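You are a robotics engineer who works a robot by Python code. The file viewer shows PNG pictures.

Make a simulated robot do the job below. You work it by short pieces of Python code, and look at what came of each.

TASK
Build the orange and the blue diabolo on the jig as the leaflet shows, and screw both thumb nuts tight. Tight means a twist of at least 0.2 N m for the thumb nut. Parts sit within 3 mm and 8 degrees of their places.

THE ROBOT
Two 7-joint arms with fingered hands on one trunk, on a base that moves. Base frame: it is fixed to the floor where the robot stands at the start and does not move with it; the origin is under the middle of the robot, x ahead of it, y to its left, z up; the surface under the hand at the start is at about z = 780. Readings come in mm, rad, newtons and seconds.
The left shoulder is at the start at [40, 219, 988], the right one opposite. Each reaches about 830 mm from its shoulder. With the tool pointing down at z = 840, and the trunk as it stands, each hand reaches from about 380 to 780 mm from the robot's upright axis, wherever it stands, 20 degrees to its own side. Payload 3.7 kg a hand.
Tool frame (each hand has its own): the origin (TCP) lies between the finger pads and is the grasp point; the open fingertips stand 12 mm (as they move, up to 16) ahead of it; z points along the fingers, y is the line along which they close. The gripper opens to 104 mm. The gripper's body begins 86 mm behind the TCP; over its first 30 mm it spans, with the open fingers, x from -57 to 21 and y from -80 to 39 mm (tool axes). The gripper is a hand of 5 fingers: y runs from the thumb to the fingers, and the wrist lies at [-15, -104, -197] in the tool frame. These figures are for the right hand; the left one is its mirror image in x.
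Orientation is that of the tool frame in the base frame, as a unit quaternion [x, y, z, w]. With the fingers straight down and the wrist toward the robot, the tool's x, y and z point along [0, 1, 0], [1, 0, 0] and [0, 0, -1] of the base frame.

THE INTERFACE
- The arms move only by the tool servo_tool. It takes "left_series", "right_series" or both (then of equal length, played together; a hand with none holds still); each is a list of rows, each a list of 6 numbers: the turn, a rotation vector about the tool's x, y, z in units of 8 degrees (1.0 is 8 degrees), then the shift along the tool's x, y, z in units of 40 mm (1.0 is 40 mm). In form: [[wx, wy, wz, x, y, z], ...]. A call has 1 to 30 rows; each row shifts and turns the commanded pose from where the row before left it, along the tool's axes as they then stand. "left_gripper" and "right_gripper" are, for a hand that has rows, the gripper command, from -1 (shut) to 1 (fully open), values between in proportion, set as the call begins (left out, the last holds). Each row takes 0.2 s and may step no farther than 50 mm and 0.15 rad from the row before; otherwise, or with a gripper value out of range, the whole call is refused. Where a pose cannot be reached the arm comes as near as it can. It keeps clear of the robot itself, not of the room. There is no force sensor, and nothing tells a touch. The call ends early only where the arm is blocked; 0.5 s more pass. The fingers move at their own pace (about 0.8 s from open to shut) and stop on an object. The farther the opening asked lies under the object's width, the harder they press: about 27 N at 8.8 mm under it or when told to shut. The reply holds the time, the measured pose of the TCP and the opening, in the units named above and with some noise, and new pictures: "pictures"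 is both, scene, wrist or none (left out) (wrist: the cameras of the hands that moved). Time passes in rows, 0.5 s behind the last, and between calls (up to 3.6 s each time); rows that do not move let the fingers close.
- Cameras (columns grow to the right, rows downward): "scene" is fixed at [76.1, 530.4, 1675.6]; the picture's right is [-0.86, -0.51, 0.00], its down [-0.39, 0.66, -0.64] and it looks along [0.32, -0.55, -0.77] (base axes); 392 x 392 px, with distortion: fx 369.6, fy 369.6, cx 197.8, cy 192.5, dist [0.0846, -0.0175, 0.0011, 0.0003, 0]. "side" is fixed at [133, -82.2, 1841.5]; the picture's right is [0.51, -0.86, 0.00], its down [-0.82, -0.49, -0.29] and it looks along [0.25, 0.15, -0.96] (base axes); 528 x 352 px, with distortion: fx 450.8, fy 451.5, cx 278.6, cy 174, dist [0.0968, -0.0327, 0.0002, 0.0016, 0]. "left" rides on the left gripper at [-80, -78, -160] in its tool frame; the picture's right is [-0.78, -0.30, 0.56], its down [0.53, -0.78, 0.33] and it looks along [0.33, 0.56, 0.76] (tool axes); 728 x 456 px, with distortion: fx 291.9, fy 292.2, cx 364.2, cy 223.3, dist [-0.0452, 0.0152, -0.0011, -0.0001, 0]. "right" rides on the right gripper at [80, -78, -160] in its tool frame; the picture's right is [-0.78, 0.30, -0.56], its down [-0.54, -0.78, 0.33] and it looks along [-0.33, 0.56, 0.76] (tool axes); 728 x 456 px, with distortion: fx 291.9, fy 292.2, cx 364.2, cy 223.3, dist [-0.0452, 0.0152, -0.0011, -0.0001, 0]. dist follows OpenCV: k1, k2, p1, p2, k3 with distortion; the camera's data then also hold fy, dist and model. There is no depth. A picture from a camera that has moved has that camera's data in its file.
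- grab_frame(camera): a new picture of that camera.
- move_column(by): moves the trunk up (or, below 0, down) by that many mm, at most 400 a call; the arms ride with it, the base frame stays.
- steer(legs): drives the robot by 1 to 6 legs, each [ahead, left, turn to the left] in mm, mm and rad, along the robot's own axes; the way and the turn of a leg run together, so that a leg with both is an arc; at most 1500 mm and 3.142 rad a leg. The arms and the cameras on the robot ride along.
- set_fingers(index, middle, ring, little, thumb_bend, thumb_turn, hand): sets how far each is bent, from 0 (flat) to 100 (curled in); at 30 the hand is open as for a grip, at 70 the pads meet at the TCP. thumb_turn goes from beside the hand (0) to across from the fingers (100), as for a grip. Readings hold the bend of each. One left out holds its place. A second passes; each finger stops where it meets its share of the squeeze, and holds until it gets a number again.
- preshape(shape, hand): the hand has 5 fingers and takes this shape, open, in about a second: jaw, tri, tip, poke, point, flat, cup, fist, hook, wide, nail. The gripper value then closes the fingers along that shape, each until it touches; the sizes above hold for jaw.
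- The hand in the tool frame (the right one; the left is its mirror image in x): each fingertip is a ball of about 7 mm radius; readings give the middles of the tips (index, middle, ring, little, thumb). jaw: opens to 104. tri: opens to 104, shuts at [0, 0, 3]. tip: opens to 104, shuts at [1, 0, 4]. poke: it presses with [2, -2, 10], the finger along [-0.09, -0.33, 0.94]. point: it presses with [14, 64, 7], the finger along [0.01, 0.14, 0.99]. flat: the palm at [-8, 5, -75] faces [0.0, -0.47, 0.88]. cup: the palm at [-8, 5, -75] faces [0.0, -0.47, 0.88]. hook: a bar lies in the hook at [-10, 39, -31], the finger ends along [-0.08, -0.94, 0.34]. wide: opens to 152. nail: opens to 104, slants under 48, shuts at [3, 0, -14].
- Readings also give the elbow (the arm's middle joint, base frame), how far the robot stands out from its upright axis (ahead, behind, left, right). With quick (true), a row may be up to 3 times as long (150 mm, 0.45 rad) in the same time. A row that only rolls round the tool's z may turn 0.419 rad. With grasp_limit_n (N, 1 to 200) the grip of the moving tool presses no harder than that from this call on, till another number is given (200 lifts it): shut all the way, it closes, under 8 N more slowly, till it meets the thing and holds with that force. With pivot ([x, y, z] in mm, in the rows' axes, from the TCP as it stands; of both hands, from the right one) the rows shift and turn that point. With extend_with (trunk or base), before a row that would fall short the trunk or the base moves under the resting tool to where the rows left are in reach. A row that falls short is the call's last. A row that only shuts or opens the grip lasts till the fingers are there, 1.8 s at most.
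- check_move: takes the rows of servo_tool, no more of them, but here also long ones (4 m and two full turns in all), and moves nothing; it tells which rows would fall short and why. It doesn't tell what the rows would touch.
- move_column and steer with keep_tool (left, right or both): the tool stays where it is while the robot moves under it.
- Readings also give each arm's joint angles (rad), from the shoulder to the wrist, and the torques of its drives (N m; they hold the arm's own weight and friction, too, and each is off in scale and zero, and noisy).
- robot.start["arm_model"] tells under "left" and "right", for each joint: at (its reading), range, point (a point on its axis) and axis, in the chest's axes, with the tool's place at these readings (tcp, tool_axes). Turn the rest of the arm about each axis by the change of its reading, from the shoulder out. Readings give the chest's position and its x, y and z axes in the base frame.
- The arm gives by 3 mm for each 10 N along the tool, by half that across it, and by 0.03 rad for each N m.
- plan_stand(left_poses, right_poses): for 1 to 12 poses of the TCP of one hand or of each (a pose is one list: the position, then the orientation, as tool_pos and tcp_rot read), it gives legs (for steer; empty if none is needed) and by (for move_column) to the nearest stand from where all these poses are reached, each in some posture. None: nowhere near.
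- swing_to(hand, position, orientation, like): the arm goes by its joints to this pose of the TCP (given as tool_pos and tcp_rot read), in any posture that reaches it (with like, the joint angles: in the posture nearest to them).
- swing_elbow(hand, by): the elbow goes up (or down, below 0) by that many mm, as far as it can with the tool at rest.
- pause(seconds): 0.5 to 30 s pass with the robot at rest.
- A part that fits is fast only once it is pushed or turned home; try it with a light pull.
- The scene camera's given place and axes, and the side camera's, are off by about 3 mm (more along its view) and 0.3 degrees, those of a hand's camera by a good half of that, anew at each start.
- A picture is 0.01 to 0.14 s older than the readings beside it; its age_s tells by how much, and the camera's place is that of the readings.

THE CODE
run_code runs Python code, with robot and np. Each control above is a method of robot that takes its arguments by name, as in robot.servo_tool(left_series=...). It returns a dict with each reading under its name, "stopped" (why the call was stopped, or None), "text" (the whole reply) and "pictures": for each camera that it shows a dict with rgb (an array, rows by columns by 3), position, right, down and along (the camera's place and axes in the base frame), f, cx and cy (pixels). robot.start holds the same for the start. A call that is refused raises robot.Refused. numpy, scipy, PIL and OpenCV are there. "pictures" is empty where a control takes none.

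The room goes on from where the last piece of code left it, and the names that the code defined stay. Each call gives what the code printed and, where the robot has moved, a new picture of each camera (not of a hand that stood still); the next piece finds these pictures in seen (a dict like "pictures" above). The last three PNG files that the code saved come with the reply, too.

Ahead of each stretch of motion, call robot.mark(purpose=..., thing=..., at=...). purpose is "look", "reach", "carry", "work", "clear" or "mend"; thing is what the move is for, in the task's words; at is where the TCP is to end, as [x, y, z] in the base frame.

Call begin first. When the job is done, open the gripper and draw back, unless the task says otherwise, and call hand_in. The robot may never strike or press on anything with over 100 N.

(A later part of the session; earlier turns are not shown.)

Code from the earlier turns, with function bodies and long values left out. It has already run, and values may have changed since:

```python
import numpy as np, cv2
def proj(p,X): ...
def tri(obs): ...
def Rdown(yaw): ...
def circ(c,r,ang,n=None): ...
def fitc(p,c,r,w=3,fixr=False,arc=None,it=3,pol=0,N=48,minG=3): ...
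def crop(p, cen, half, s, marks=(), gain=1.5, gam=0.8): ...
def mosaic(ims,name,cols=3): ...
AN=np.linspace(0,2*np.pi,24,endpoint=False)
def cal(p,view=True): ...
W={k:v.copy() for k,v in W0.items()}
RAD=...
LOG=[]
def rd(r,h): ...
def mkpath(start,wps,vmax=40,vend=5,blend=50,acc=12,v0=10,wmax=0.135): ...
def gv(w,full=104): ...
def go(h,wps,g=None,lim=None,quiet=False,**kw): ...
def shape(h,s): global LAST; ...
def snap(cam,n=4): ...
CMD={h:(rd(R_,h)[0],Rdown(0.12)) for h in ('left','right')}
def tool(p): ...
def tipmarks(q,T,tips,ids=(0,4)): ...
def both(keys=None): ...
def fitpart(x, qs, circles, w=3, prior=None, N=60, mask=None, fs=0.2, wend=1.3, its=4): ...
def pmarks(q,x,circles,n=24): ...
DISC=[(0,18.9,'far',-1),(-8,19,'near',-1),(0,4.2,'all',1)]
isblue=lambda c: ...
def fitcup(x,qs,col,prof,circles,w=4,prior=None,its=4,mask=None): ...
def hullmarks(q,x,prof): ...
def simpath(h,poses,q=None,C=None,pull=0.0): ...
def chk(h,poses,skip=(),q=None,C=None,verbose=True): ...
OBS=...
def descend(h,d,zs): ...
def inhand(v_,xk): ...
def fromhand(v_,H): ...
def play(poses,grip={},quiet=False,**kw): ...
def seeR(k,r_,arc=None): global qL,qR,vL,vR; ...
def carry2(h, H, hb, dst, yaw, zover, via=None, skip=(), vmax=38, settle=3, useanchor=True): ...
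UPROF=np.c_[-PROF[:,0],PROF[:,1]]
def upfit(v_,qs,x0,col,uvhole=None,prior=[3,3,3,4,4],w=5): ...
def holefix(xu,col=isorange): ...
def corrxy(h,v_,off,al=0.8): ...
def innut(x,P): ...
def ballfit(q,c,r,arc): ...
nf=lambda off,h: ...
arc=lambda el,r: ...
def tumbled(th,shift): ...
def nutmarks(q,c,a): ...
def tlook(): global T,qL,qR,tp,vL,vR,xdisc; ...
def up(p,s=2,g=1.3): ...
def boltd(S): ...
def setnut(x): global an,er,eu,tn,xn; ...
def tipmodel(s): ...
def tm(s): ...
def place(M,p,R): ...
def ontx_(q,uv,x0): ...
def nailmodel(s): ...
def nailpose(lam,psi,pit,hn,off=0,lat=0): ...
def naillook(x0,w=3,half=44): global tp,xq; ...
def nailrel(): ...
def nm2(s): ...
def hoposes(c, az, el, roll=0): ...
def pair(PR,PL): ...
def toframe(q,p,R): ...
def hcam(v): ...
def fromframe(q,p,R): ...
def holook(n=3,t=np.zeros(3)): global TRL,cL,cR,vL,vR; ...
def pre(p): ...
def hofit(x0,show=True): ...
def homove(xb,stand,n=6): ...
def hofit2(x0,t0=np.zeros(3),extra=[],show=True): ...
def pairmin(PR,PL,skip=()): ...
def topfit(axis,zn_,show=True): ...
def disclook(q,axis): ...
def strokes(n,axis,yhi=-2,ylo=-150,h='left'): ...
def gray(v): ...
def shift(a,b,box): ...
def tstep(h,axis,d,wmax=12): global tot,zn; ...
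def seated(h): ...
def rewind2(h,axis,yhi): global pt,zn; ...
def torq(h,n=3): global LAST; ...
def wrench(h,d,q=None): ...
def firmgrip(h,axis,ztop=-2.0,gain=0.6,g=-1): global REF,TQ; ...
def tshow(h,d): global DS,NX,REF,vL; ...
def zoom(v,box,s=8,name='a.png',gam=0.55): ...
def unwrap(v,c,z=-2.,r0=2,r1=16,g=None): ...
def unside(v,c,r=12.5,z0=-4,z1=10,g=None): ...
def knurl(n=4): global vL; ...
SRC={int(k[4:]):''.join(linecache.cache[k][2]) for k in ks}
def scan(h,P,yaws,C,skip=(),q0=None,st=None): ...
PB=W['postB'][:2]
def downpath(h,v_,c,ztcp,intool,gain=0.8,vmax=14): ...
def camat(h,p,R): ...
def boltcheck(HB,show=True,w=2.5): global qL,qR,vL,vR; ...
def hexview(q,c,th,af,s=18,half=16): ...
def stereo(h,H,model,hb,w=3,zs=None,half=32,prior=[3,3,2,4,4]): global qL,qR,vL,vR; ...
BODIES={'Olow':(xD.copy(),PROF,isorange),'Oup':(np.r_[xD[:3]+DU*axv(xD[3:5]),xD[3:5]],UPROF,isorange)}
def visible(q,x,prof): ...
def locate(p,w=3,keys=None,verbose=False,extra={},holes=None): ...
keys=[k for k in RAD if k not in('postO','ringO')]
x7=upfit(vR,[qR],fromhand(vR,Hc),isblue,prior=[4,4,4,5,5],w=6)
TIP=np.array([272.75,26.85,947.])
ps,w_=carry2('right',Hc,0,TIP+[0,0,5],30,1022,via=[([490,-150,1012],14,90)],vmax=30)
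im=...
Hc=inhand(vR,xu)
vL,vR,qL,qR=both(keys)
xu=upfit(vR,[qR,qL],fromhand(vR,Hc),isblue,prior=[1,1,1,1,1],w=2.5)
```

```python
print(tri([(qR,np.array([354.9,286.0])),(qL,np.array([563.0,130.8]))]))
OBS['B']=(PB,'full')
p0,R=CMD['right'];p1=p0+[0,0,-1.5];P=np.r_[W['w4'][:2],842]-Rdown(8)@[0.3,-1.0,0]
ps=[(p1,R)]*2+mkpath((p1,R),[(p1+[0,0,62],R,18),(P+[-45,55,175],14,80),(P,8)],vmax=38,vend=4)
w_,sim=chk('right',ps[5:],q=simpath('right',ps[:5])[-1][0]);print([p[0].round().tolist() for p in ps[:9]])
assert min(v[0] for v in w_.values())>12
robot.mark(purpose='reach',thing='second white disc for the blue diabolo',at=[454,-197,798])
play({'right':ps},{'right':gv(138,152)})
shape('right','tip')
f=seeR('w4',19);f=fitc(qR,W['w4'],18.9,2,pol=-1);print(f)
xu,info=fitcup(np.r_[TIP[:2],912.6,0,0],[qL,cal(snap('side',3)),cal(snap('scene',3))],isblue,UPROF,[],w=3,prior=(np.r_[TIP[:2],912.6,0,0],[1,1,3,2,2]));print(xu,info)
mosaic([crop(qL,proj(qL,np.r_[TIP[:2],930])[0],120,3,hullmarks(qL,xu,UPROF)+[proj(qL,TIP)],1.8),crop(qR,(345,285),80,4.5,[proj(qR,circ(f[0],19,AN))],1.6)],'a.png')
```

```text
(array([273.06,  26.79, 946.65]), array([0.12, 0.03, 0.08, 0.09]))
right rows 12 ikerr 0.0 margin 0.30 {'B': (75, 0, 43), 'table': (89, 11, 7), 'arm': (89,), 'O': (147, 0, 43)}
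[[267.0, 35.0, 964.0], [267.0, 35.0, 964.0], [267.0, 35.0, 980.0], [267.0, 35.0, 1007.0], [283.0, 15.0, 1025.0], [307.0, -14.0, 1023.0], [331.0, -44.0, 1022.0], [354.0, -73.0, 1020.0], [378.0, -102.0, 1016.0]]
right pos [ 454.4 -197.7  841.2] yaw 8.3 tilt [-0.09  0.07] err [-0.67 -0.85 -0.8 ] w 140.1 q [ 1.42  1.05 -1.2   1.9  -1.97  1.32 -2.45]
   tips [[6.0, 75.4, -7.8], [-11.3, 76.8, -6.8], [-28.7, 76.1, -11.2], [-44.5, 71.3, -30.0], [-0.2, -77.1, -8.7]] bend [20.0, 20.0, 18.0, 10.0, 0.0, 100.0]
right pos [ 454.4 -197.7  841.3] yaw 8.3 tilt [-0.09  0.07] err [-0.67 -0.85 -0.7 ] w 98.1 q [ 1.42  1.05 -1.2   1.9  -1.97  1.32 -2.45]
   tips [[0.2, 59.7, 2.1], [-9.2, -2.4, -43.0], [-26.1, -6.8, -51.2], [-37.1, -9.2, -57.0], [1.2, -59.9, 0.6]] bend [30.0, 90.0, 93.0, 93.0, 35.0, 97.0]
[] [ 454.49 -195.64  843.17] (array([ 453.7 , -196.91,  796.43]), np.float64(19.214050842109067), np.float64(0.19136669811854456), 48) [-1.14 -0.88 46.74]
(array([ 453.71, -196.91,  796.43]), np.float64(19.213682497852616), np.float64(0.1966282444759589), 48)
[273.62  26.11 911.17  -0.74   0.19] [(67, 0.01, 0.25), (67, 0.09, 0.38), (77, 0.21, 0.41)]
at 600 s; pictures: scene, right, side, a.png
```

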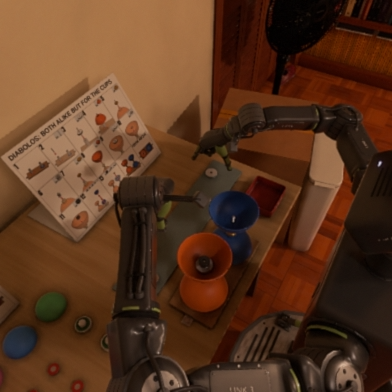

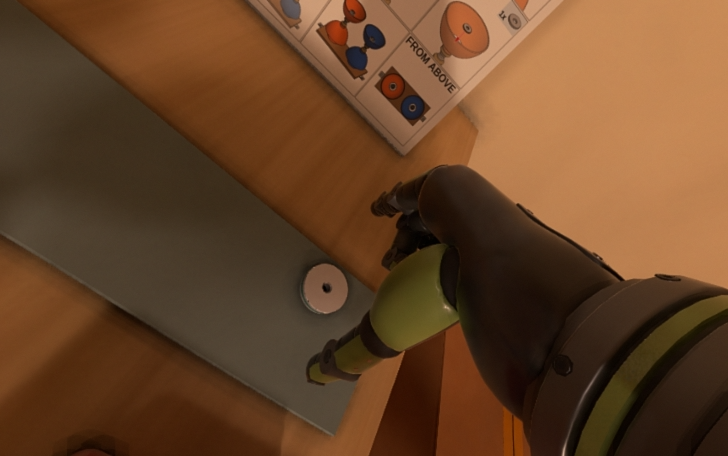

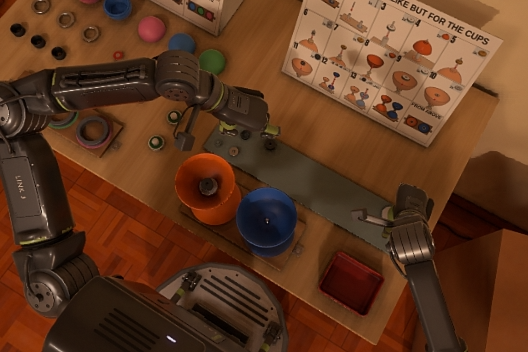

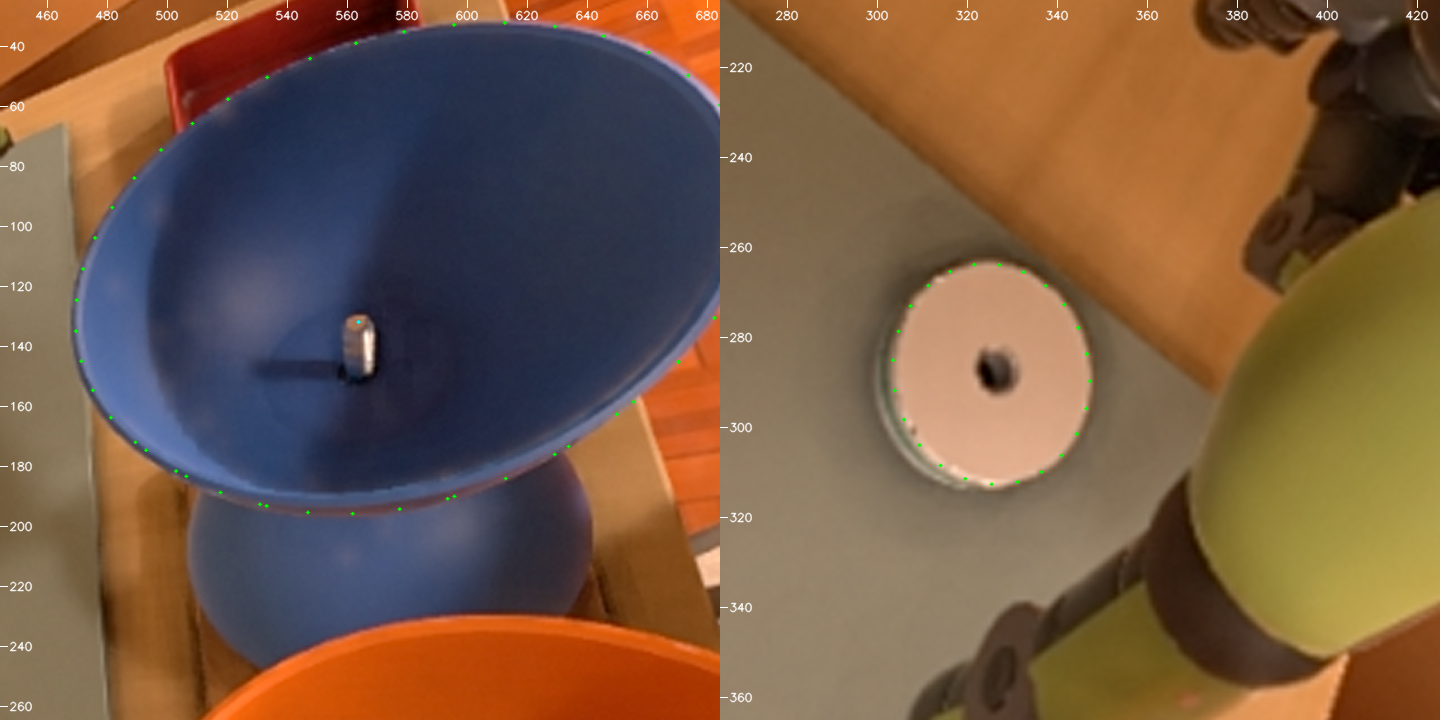

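```python
TIP=np.array([272.9,26.8,947.]);AXB=TIP[:2].copy()
BODIES['Bup']=(np.array([272.85,26.8,911.4,0,0]),UPROF,isblue)
T=tool(vR);ct=T[1].T@(f[0]-T[0]);p0,R=CMD['right'];e=(T[0]-p0)*0.4+(vR['pose'][0]-p0)*0.3
P=np.r_[(p0+e+R@np.r_[ct[:2]-[0.3,-1.0],0])[:2],798.8];print(P)
go('right',[(P+[0,0,15],R,8),(P,R)],g=gv(48),vmax=12,vend=2.5)
vR=snap('right');locate(vR,keys=keys,verbose=True);qR=cal(vR);T=tool(vR)
f=fitc(qR,W['w4'],18.9,2,pol=-1);ct=T[1].T@(f[0]-T[0]);print(T[0],f,ct)
for l in LOG:
    if np.linalg.norm(rd(l,'right')[0][:2]-W['w2'][:2])<6 and rd(l,'right')[0][2]<830: print(round(l['time_s'],1),l['right_tool_pos'],l['right_width'],l['right_fingertips'][0],l['right_fingertips'][4])
mosaic([crop(qR,(350,280),60,6,tipmarks(qR,T,vR['tips'])+[proj(qR,circ(f[0],19,AN))],1.8)],'a.png')
```

```text
[ 454.97 -198.03  798.8 ]
right pos [ 455.9 -197.6  800.1] yaw 8.3 tilt [-0.09  0.07] err [0.93 0.43 1.3 ] w 45.9 q [ 1.33  1.06 -1.23  1.91 -2.05  1.23 -2.43]
   tips [[-0.1, 29.9, 4.4], [-8.3, -3.7, -46.9], [-24.8, -7.0, -54.8], [-36.4, -7.7, -61.7], [1.0, -31.4, 3.2]] bend [52.0, 93.0, 95.0, 96.0, 52.0, 100.0]
locate right [-0.02 -0.56  0.08  0.77 -0.02  0.03] {'w4': 0.01} {}
[ 454.97 -196.85  800.5 ] (array([ 454.02, -196.68,  796.43]), np.float64(19.069711047168898), np.float64(0.11139076031889603), 45) [ 0.29 -0.92  4.07]
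159.9 [454.7, -73.4, 798.6] 48.8 [-0.5, 28.5, 3.7] [0.8, -36.0, 2.7]
161.1 [456.2, -72.9, 797.9] 39.8 [0.9, 25.1, 3.6] [1.3, -25.4, 1.3]
162.5 [456.5, -71.8, 818.0] 30.2 [0.5, 21.6, 3.4] [-0.4, -24.8, 2.6]
163.5 [456.6, -71.8, 817.9] 30.9 [1.3, 22.1, 3.3] [-0.4, -24.8, 2.6]
at 602 s; pictures: scene, right, side, a.png
```

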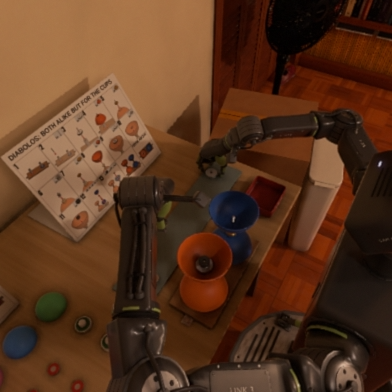

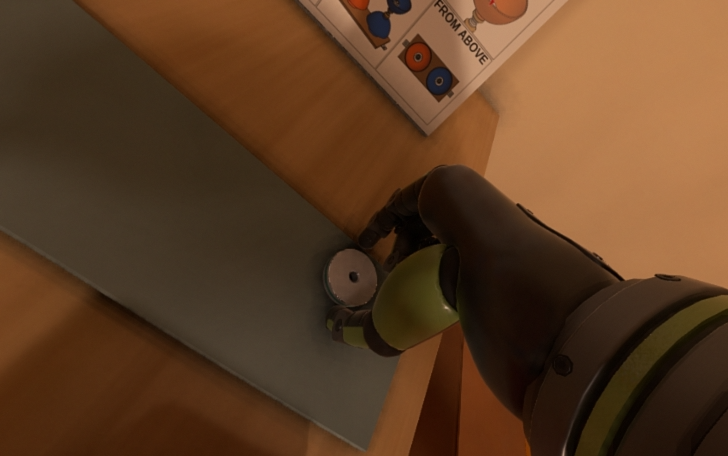

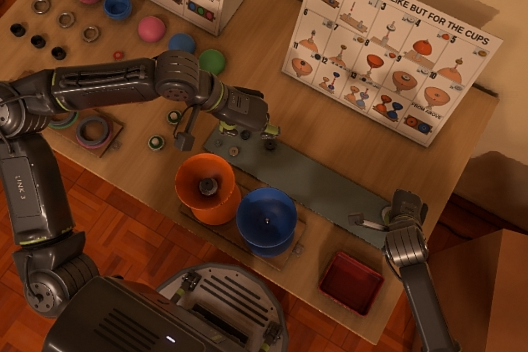

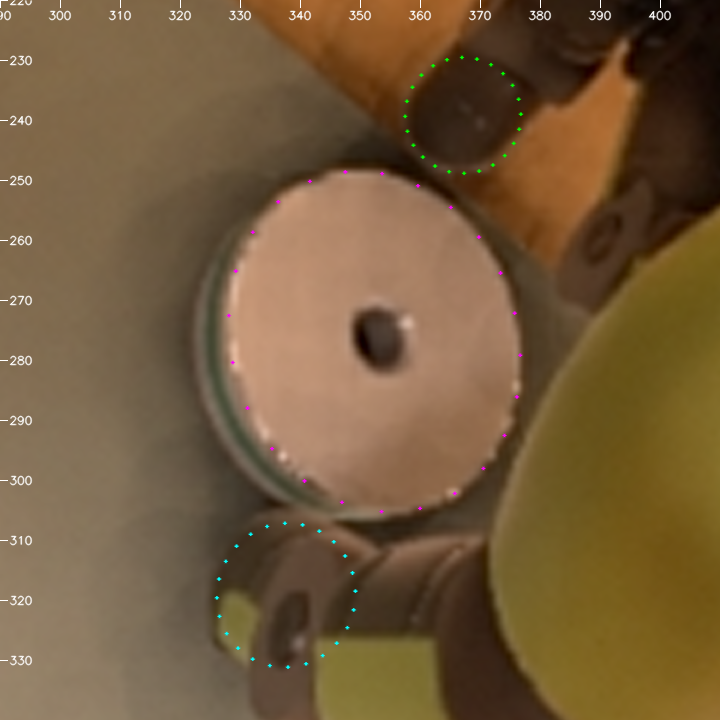

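```python
p0,R=CMD['right'];p1=p0+R@np.array([0.1,0.3,0]);p1[2]=797.7
play({'right':[(p1,R)]*6},{'right':-1},grasp_limit_n=7)
vg=snap('right');locate(vg,keys=[]);qg=cal(vg);T=tool(vg)
x0=np.r_[f[0],0,0];xk,info=fitpart(x0,[qg],DISC,w=4,prior=(x0,[3,3,1,2,2]));H0=inhand(vg,xk);print(T[0],xk,info,H0)
mosaic([crop(qg,(350,280),60,6,tipmarks(qg,T,vg['tips'])+pmarks(qg,xk,DISC),1.8)],'a.png')
```

```text
right pos [ 456.  -197.3  800.4] yaw 8.3 tilt [-0.17  0.15] err [0.75 0.59 2.7 ] w 32.5 q [ 1.33  1.06 -1.23  1.91 -2.05  1.23 -2.43]
   tips [[-0.2, 25.3, 4.2], [-8.2, -4.0, -50.4], [-24.7, -7.3, -58.5], [-35.8, -8.2, -63.9], [-0.5, -22.2, 2.7]] bend [55.0, 95.0, 97.0, 98.0, 59.0, 100.0]
[ 454.54 -196.91  800.57] [ 456.04 -196.17  797.84    0.92   -0.08] [(0, 0, 18.9, 32, 0.06, 0.17), (0, -8, 19, 22, -0.05, 0.08), (0, 0, 4.2, 11, 0.36, 0.36)] (array([0.5 , 1.6 , 2.73]), array([-0.  ,  0.01, -1.  ]))
at 603 s; pictures: scene, right, side, a.png
```

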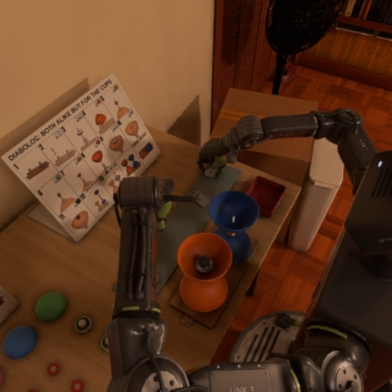

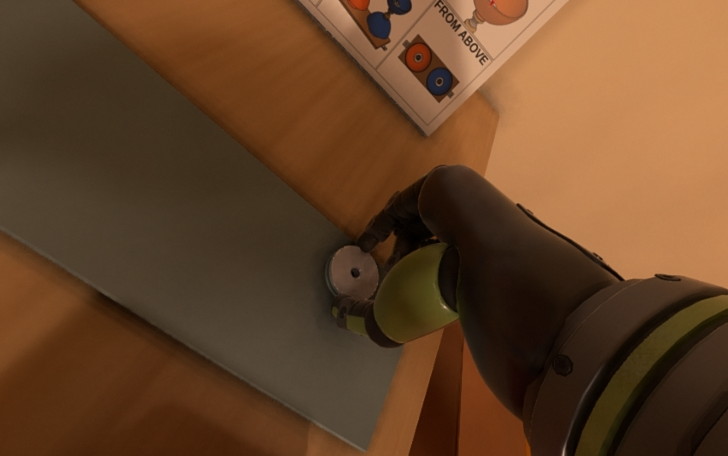

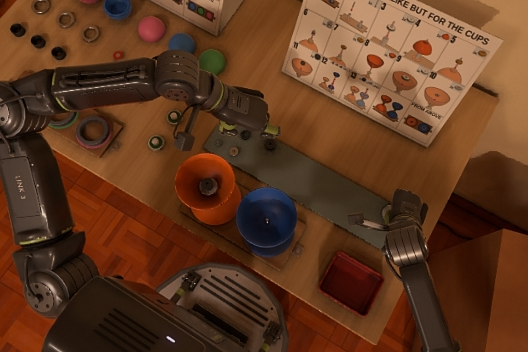

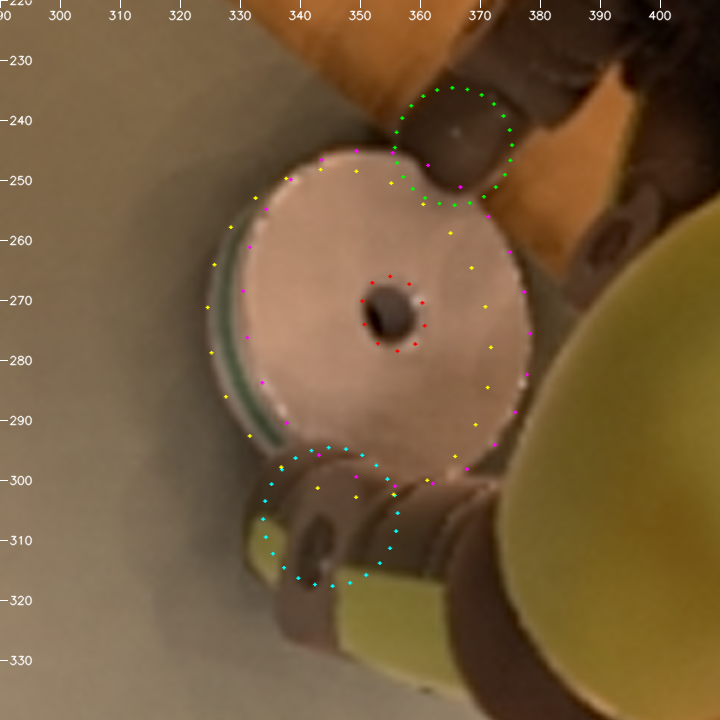

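```python
del RAD['w4'];keys=[k for k in RAD if k not in('postO','ringO')]
robot.mark(purpose='carry',thing='white disc into the blue cup',at=[273,27,946])
p1,R=CMD['right']
play({'right':[(p1+[0,0,z],R) for z in (3,7,11,15,15)]})
vL,vR,qL,qR=both(keys)
x0=fromhand(vR,H0);xk,info=fitpart(x0,[qR,qL],DISC,w=3,prior=(x0,[3,3,2,5,5]));H=inhand(vR,xk);print(xk,info,H)
T=tool(vR)
mosaic([crop(qR,(350,280),60,6,tipmarks(qR,T,vR['tips'])+pmarks(qR,xk,DISC),1.8),crop(qL,proj(qL,xk[:3])[0],30,12,pmarks(qL,xk,DISC),1.8)],'a.png')
```

```text
right pos [ 454.6 -196.9  810.9] yaw 8.3 tilt [-0.09  0.07] err [-0.65  0.99 -1.8 ] w 33.2 q [ 1.35  1.06 -1.22  1.91 -2.03  1.25 -2.44]
   tips [[0.2, 24.7, 4.4], [-9.0, -2.1, -58.5], [-25.5, -4.4, -64.6], [-37.1, -5.9, -70.7], [-0.5, -22.2, 2.7]] bend [55.0, 100.0, 100.0, 100.0, 58.0, 100.0]
[ 458.45 -196.88  807.27    0.45    2.14] [(0, 0, 18.9, 32, -0.17, 0.18), (0, -8, 19, 23, -0.02, 0.12), (0, 0, 4.2, 12, 0.93, 0.93), (1, 0, 18.9, 25, 0.33, 0.33), (1, -8, 19, 27, -0.09, 0.18), (1, 0, 4.2, 23, 0.31, 0.31)] (array([-0.57,  2.92,  4.85]), array([ 0.04,  0.01, -1.  ]))
at 605 s; pictures: scene, right, side, a.png
```

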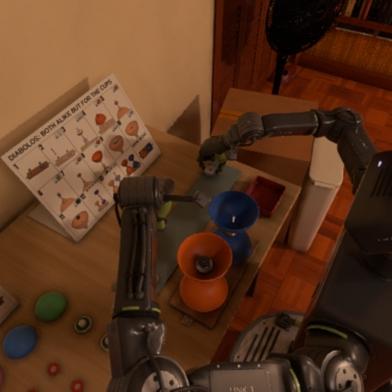

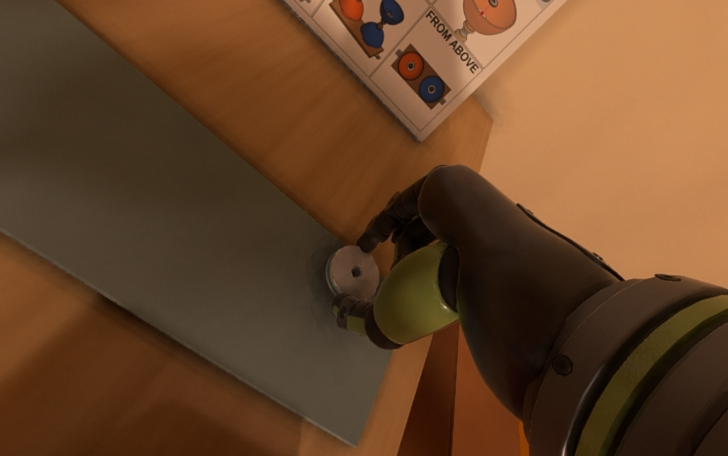

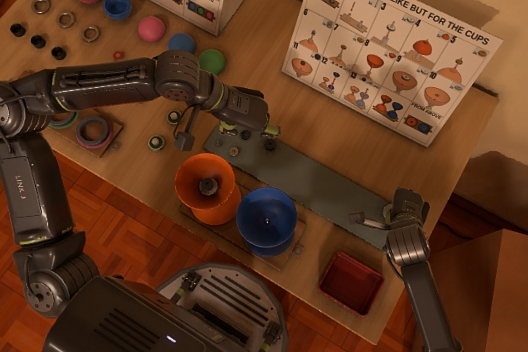

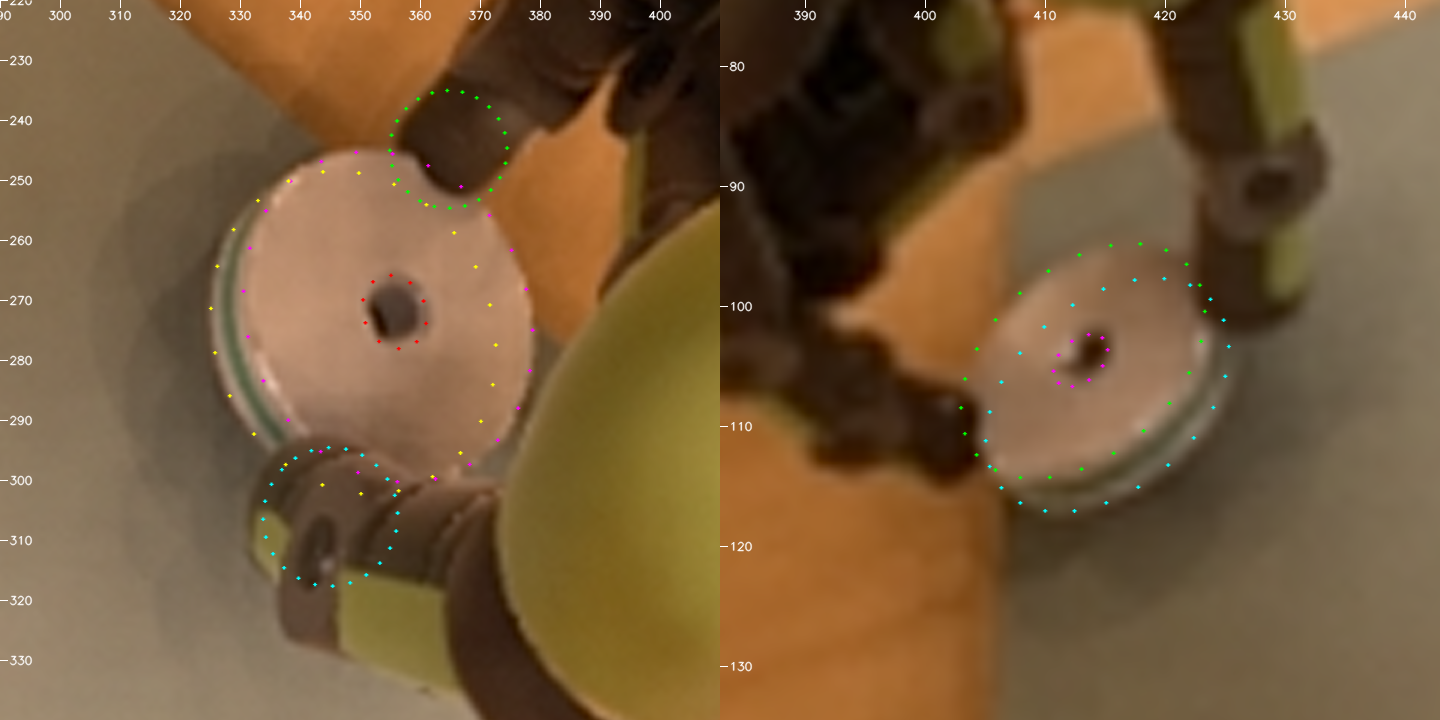

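```python
H=(np.array([-0.1,2.4,4.0]),np.array([0.015,0.005,-1.])/np.linalg.norm([0.015,0.005,-1.]))
p0=CMD['right'][0]
ps,w_=carry2('right',H,8,TIP+[0,0,5],28,1018,via=[(np.r_[p0[:2]+[-25,32],990],16,90),(np.r_[TIP[:2]+[58,-72],1018],26,40)],vmax=30,settle=2)
for p,R in ps: print(p.round(), round(float(np.linalg.norm(p[:2]-TIP[:2]))),end=' | ')
assert all(p[2]>1000 or np.linalg.norm(p[:2]-TIP[:2])>110 or np.linalg.norm(p[:2]-TIP[:2])<12 for p,R in ps)
play({'right':ps})
xk,b=stereo('right',H,DISC,8,w=3,half=50,prior=[2,2,1.5,4,4]);print(vL['hull'],vR['hull'])
```

```text
right rows 20 ikerr 0.0 margin 0.26 {'B': (15, 19, 43), 'table': (72, 0, 7), 'O': (76, 19, 43), 'arm': (83,)}
[ 453. -195.  828.] 286 | [ 449. -190.  853.] 280 | [ 446. -185.  882.] 273 | [ 441. -180.  910.] 267 | [ 435. -172.  937.] 257 | [ 426. -161.  962.] 242 | [ 413. -145.  983.] 222 | [ 397. -125.  997.] 196 | [ 379. -104. 1004.] 168 | [ 361.  -82. 1010.] 140 | [ 343.  -60. 1014.] 111 | [ 324.  -37. 1017.] 82 | [ 305.  -15. 1018.] 53 | [ 287.    7. 1018.] 24 | [ 272.   24. 1005.] 3 | [271.  26. 985.] 2 | [271.  26. 972.] 2 | [271.  26. 966.] 2 | [271.  26. 965.] 2 | [271.  26. 964.] 2 | right pos [271.6  27.1 964. ] yaw 27.9 tilt [-0.37  0.49] err [0.86 1.4  0.01] w 30.3 q [ 1.83  0.56 -1.11  2.26 -1.63  1.66 -1.92]
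   tips [[0.1, 24.8, 4.1], [-9.4, -2.3, -59.0], [-25.0, -3.9, -66.3], [-36.7, -5.1, -71.5], [-2.1, -22.6, 3.2]] bend [56.0, 100.0, 100.0, 100.0, 60.0, 100.0]
['sw2', 'nut1'] ['nut1'] tcp [271.91  26.74 963.39] cmd [270.74  25.7  963.99]
[272.59  27.04 960.05  -1.27   0.49] [(0, 0, 18.9, 31, 0.1, 0.1), (0, -8, 19, 23, -0.09, 0.09), (0, 0, 4.2, 16, 0.06, 0.31), (1, 0, 18.9, 31, -0.09, 0.3), (1, -8, 19, 24, 0.02, 0.1), (1, 0, 4.2, 17, 0.49, 0.49)] 
bottom [272.77  26.97 952.06] tip [272.9  26.8 947. ] off [-0.13  0.17  5.06]
in hand (array([-0.1 ,  0.74,  3.33]), array([ 0.03, -0.01, -1.  ]))
{'Oup': 26, 'Blow': 14, 'Bup': 43} {'Olow': 52, 'Oup': 56, 'Blow': 22, 'Bup': 39}
at 610 s; pictures: scene, right, side, a.png
```

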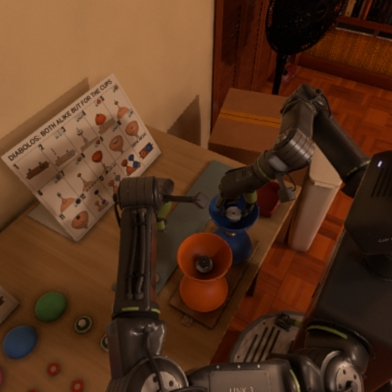

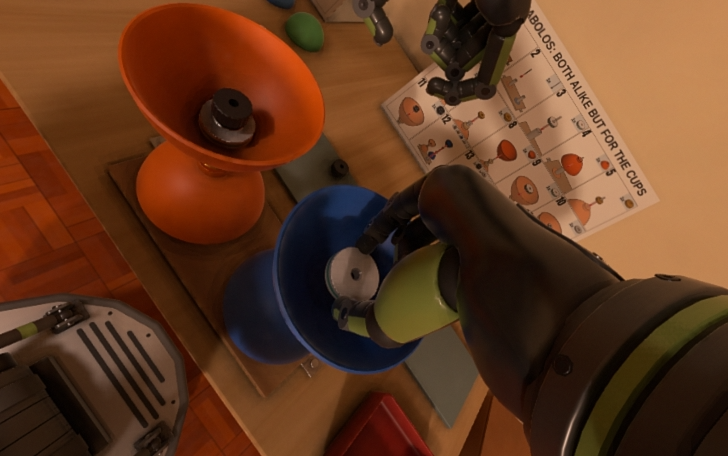

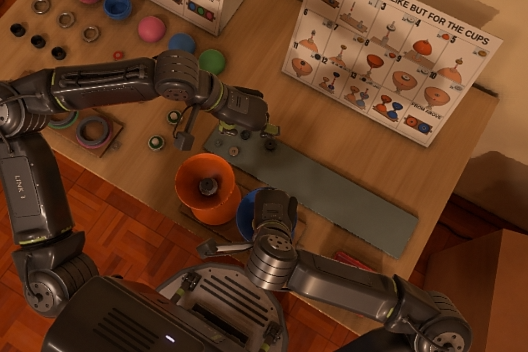

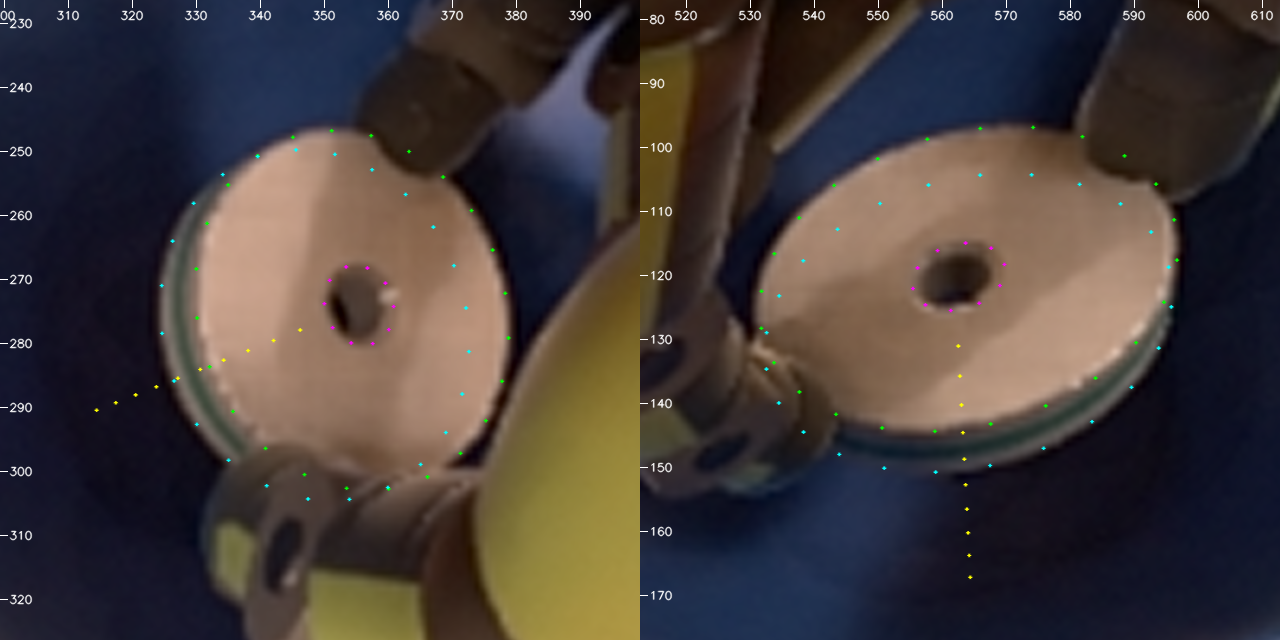

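```python
H=inhand(vR,xk)
d=corrxy('right',vR,(b-TIP)[:2],0.5);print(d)
descend('right',d,[1,3,5.3,7.8,10.3,13])
xk,b=stereo('right',H,DISC,8,w=2.5,half=50,prior=[2,2,1.5,4,4])
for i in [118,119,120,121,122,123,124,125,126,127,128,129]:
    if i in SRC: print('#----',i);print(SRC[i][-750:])
```

```text
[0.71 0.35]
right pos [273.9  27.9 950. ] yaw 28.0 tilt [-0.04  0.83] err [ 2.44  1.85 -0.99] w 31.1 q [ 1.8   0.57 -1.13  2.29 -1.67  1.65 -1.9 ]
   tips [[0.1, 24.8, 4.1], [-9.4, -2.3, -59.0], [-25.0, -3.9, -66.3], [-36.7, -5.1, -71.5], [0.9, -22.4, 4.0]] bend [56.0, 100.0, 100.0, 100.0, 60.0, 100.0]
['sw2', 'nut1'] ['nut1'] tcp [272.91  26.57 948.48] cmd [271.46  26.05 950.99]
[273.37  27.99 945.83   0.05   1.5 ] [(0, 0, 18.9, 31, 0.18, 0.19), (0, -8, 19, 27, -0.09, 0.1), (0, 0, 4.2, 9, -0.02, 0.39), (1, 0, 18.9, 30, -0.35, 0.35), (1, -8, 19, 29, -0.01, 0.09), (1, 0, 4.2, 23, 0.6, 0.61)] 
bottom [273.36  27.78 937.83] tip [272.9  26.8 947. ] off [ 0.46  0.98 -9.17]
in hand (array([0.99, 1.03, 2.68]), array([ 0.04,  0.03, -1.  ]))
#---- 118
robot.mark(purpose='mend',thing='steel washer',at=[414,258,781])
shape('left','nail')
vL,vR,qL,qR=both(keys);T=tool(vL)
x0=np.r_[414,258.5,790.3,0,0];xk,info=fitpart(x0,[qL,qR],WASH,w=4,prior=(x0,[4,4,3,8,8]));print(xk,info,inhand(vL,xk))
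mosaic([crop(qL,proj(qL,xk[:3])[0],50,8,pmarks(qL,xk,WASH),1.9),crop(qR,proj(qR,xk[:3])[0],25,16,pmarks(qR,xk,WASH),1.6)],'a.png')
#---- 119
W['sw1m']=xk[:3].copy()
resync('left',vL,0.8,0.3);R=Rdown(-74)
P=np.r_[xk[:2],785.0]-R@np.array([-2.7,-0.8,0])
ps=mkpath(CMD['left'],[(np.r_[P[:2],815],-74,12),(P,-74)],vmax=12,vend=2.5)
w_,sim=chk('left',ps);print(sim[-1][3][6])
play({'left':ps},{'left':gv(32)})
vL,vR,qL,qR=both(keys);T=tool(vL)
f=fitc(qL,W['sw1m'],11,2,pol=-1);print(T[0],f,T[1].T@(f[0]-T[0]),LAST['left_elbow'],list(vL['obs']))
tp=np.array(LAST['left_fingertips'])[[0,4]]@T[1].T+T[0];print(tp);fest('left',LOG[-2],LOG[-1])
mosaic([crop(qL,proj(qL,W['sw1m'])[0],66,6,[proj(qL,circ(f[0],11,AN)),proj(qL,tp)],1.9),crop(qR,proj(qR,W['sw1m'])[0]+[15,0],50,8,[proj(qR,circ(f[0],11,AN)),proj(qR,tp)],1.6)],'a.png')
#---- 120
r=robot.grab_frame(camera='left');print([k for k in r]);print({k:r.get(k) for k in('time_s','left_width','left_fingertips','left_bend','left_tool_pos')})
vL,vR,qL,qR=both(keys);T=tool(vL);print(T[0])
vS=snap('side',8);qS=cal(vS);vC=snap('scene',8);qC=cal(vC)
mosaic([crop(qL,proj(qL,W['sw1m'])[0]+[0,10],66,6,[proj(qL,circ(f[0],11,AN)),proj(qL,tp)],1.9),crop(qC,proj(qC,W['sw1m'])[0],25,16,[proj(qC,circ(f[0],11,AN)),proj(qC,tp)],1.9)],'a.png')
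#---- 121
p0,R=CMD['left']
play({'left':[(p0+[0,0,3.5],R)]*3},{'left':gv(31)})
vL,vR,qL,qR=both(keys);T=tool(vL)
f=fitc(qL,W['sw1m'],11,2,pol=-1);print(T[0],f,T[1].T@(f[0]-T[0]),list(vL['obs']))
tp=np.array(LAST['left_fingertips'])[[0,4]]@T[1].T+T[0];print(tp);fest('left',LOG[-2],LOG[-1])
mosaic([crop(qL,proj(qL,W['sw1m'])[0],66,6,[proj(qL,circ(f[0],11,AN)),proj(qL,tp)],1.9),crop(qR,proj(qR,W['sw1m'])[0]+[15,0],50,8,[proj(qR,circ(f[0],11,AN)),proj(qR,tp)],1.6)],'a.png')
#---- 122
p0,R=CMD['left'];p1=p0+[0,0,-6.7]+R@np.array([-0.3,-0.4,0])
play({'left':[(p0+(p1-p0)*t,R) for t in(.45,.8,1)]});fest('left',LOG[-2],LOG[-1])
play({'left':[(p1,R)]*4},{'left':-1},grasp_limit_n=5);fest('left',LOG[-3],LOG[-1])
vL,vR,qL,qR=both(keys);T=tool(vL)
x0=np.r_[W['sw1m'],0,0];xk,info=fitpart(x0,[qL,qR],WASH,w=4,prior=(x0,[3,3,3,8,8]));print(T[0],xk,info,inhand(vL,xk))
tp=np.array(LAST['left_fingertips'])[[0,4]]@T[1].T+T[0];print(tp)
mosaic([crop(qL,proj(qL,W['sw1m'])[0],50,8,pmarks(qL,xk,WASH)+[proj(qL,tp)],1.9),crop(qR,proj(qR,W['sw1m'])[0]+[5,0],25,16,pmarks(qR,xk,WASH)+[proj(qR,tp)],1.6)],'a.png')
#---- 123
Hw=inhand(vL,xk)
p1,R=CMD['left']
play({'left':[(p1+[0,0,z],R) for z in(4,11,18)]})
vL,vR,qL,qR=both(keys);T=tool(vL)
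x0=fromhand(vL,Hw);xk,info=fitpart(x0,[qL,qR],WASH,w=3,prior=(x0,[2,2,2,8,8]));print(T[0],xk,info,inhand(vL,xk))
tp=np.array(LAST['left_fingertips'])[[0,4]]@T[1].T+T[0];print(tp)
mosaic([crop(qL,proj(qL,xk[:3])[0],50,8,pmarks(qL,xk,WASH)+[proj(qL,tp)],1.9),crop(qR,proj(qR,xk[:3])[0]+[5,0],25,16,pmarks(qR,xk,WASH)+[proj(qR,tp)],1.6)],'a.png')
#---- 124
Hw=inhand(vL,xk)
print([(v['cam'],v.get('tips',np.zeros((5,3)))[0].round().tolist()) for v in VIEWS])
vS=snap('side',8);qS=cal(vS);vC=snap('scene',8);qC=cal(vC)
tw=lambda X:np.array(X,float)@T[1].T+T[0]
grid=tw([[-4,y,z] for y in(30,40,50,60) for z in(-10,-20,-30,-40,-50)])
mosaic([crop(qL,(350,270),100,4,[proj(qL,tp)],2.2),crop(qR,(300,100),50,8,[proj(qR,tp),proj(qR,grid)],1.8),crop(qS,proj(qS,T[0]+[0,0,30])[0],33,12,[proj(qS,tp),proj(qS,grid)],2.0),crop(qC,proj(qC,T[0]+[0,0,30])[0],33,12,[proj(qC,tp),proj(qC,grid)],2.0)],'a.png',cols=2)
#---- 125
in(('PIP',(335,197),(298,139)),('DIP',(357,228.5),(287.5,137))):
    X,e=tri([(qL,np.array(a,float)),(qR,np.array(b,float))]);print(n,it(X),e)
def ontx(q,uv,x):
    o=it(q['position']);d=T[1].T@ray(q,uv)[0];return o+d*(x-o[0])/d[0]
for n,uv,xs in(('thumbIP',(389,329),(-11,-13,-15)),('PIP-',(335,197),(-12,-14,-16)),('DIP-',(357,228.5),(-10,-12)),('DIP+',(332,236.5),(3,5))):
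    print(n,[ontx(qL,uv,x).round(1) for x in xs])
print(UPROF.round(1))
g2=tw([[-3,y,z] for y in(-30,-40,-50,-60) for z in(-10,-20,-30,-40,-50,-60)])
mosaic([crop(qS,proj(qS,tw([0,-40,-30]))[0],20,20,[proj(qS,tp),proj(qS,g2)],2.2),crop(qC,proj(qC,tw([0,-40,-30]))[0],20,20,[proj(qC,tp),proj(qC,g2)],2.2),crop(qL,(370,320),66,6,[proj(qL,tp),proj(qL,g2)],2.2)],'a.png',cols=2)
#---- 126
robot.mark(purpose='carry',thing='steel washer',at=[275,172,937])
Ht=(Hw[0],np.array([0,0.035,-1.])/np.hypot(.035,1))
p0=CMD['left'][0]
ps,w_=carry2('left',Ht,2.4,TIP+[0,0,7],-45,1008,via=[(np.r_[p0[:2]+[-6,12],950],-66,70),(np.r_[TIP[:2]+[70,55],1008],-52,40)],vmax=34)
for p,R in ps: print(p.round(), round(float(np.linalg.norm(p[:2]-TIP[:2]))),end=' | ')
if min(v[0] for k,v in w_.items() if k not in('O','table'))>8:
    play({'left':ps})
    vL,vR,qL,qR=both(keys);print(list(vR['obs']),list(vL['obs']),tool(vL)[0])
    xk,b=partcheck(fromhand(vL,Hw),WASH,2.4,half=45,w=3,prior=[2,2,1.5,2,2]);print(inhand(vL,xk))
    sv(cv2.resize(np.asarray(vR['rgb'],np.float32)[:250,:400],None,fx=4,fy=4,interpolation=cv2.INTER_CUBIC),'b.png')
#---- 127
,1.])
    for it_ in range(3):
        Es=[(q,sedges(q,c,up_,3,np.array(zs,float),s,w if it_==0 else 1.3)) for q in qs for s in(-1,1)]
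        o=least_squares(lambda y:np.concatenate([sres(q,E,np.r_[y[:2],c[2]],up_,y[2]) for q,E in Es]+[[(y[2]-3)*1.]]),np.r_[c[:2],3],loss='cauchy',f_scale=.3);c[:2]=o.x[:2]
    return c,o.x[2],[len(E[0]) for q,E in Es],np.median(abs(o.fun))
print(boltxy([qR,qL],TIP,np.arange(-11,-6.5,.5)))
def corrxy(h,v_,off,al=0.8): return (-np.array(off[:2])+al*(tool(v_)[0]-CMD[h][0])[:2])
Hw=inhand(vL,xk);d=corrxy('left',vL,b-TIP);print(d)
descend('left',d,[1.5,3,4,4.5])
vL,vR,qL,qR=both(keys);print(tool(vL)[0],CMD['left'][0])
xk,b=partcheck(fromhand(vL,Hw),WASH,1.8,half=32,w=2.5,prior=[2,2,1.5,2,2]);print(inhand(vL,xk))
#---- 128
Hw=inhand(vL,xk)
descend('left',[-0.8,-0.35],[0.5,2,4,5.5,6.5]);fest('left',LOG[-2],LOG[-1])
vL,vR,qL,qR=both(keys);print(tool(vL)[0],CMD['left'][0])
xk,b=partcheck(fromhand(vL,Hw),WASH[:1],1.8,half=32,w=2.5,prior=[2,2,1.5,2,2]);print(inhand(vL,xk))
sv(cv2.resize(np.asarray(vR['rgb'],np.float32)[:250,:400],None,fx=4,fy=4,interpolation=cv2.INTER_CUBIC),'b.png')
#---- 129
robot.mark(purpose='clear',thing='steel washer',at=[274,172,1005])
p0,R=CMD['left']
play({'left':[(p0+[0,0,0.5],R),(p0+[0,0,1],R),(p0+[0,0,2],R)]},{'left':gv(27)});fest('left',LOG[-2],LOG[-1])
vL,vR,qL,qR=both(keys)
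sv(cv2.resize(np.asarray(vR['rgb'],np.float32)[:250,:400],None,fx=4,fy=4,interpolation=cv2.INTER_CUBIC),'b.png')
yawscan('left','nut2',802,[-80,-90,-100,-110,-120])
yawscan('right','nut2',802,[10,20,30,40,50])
at 611 s; pictures: scene, right, side, a.png
```

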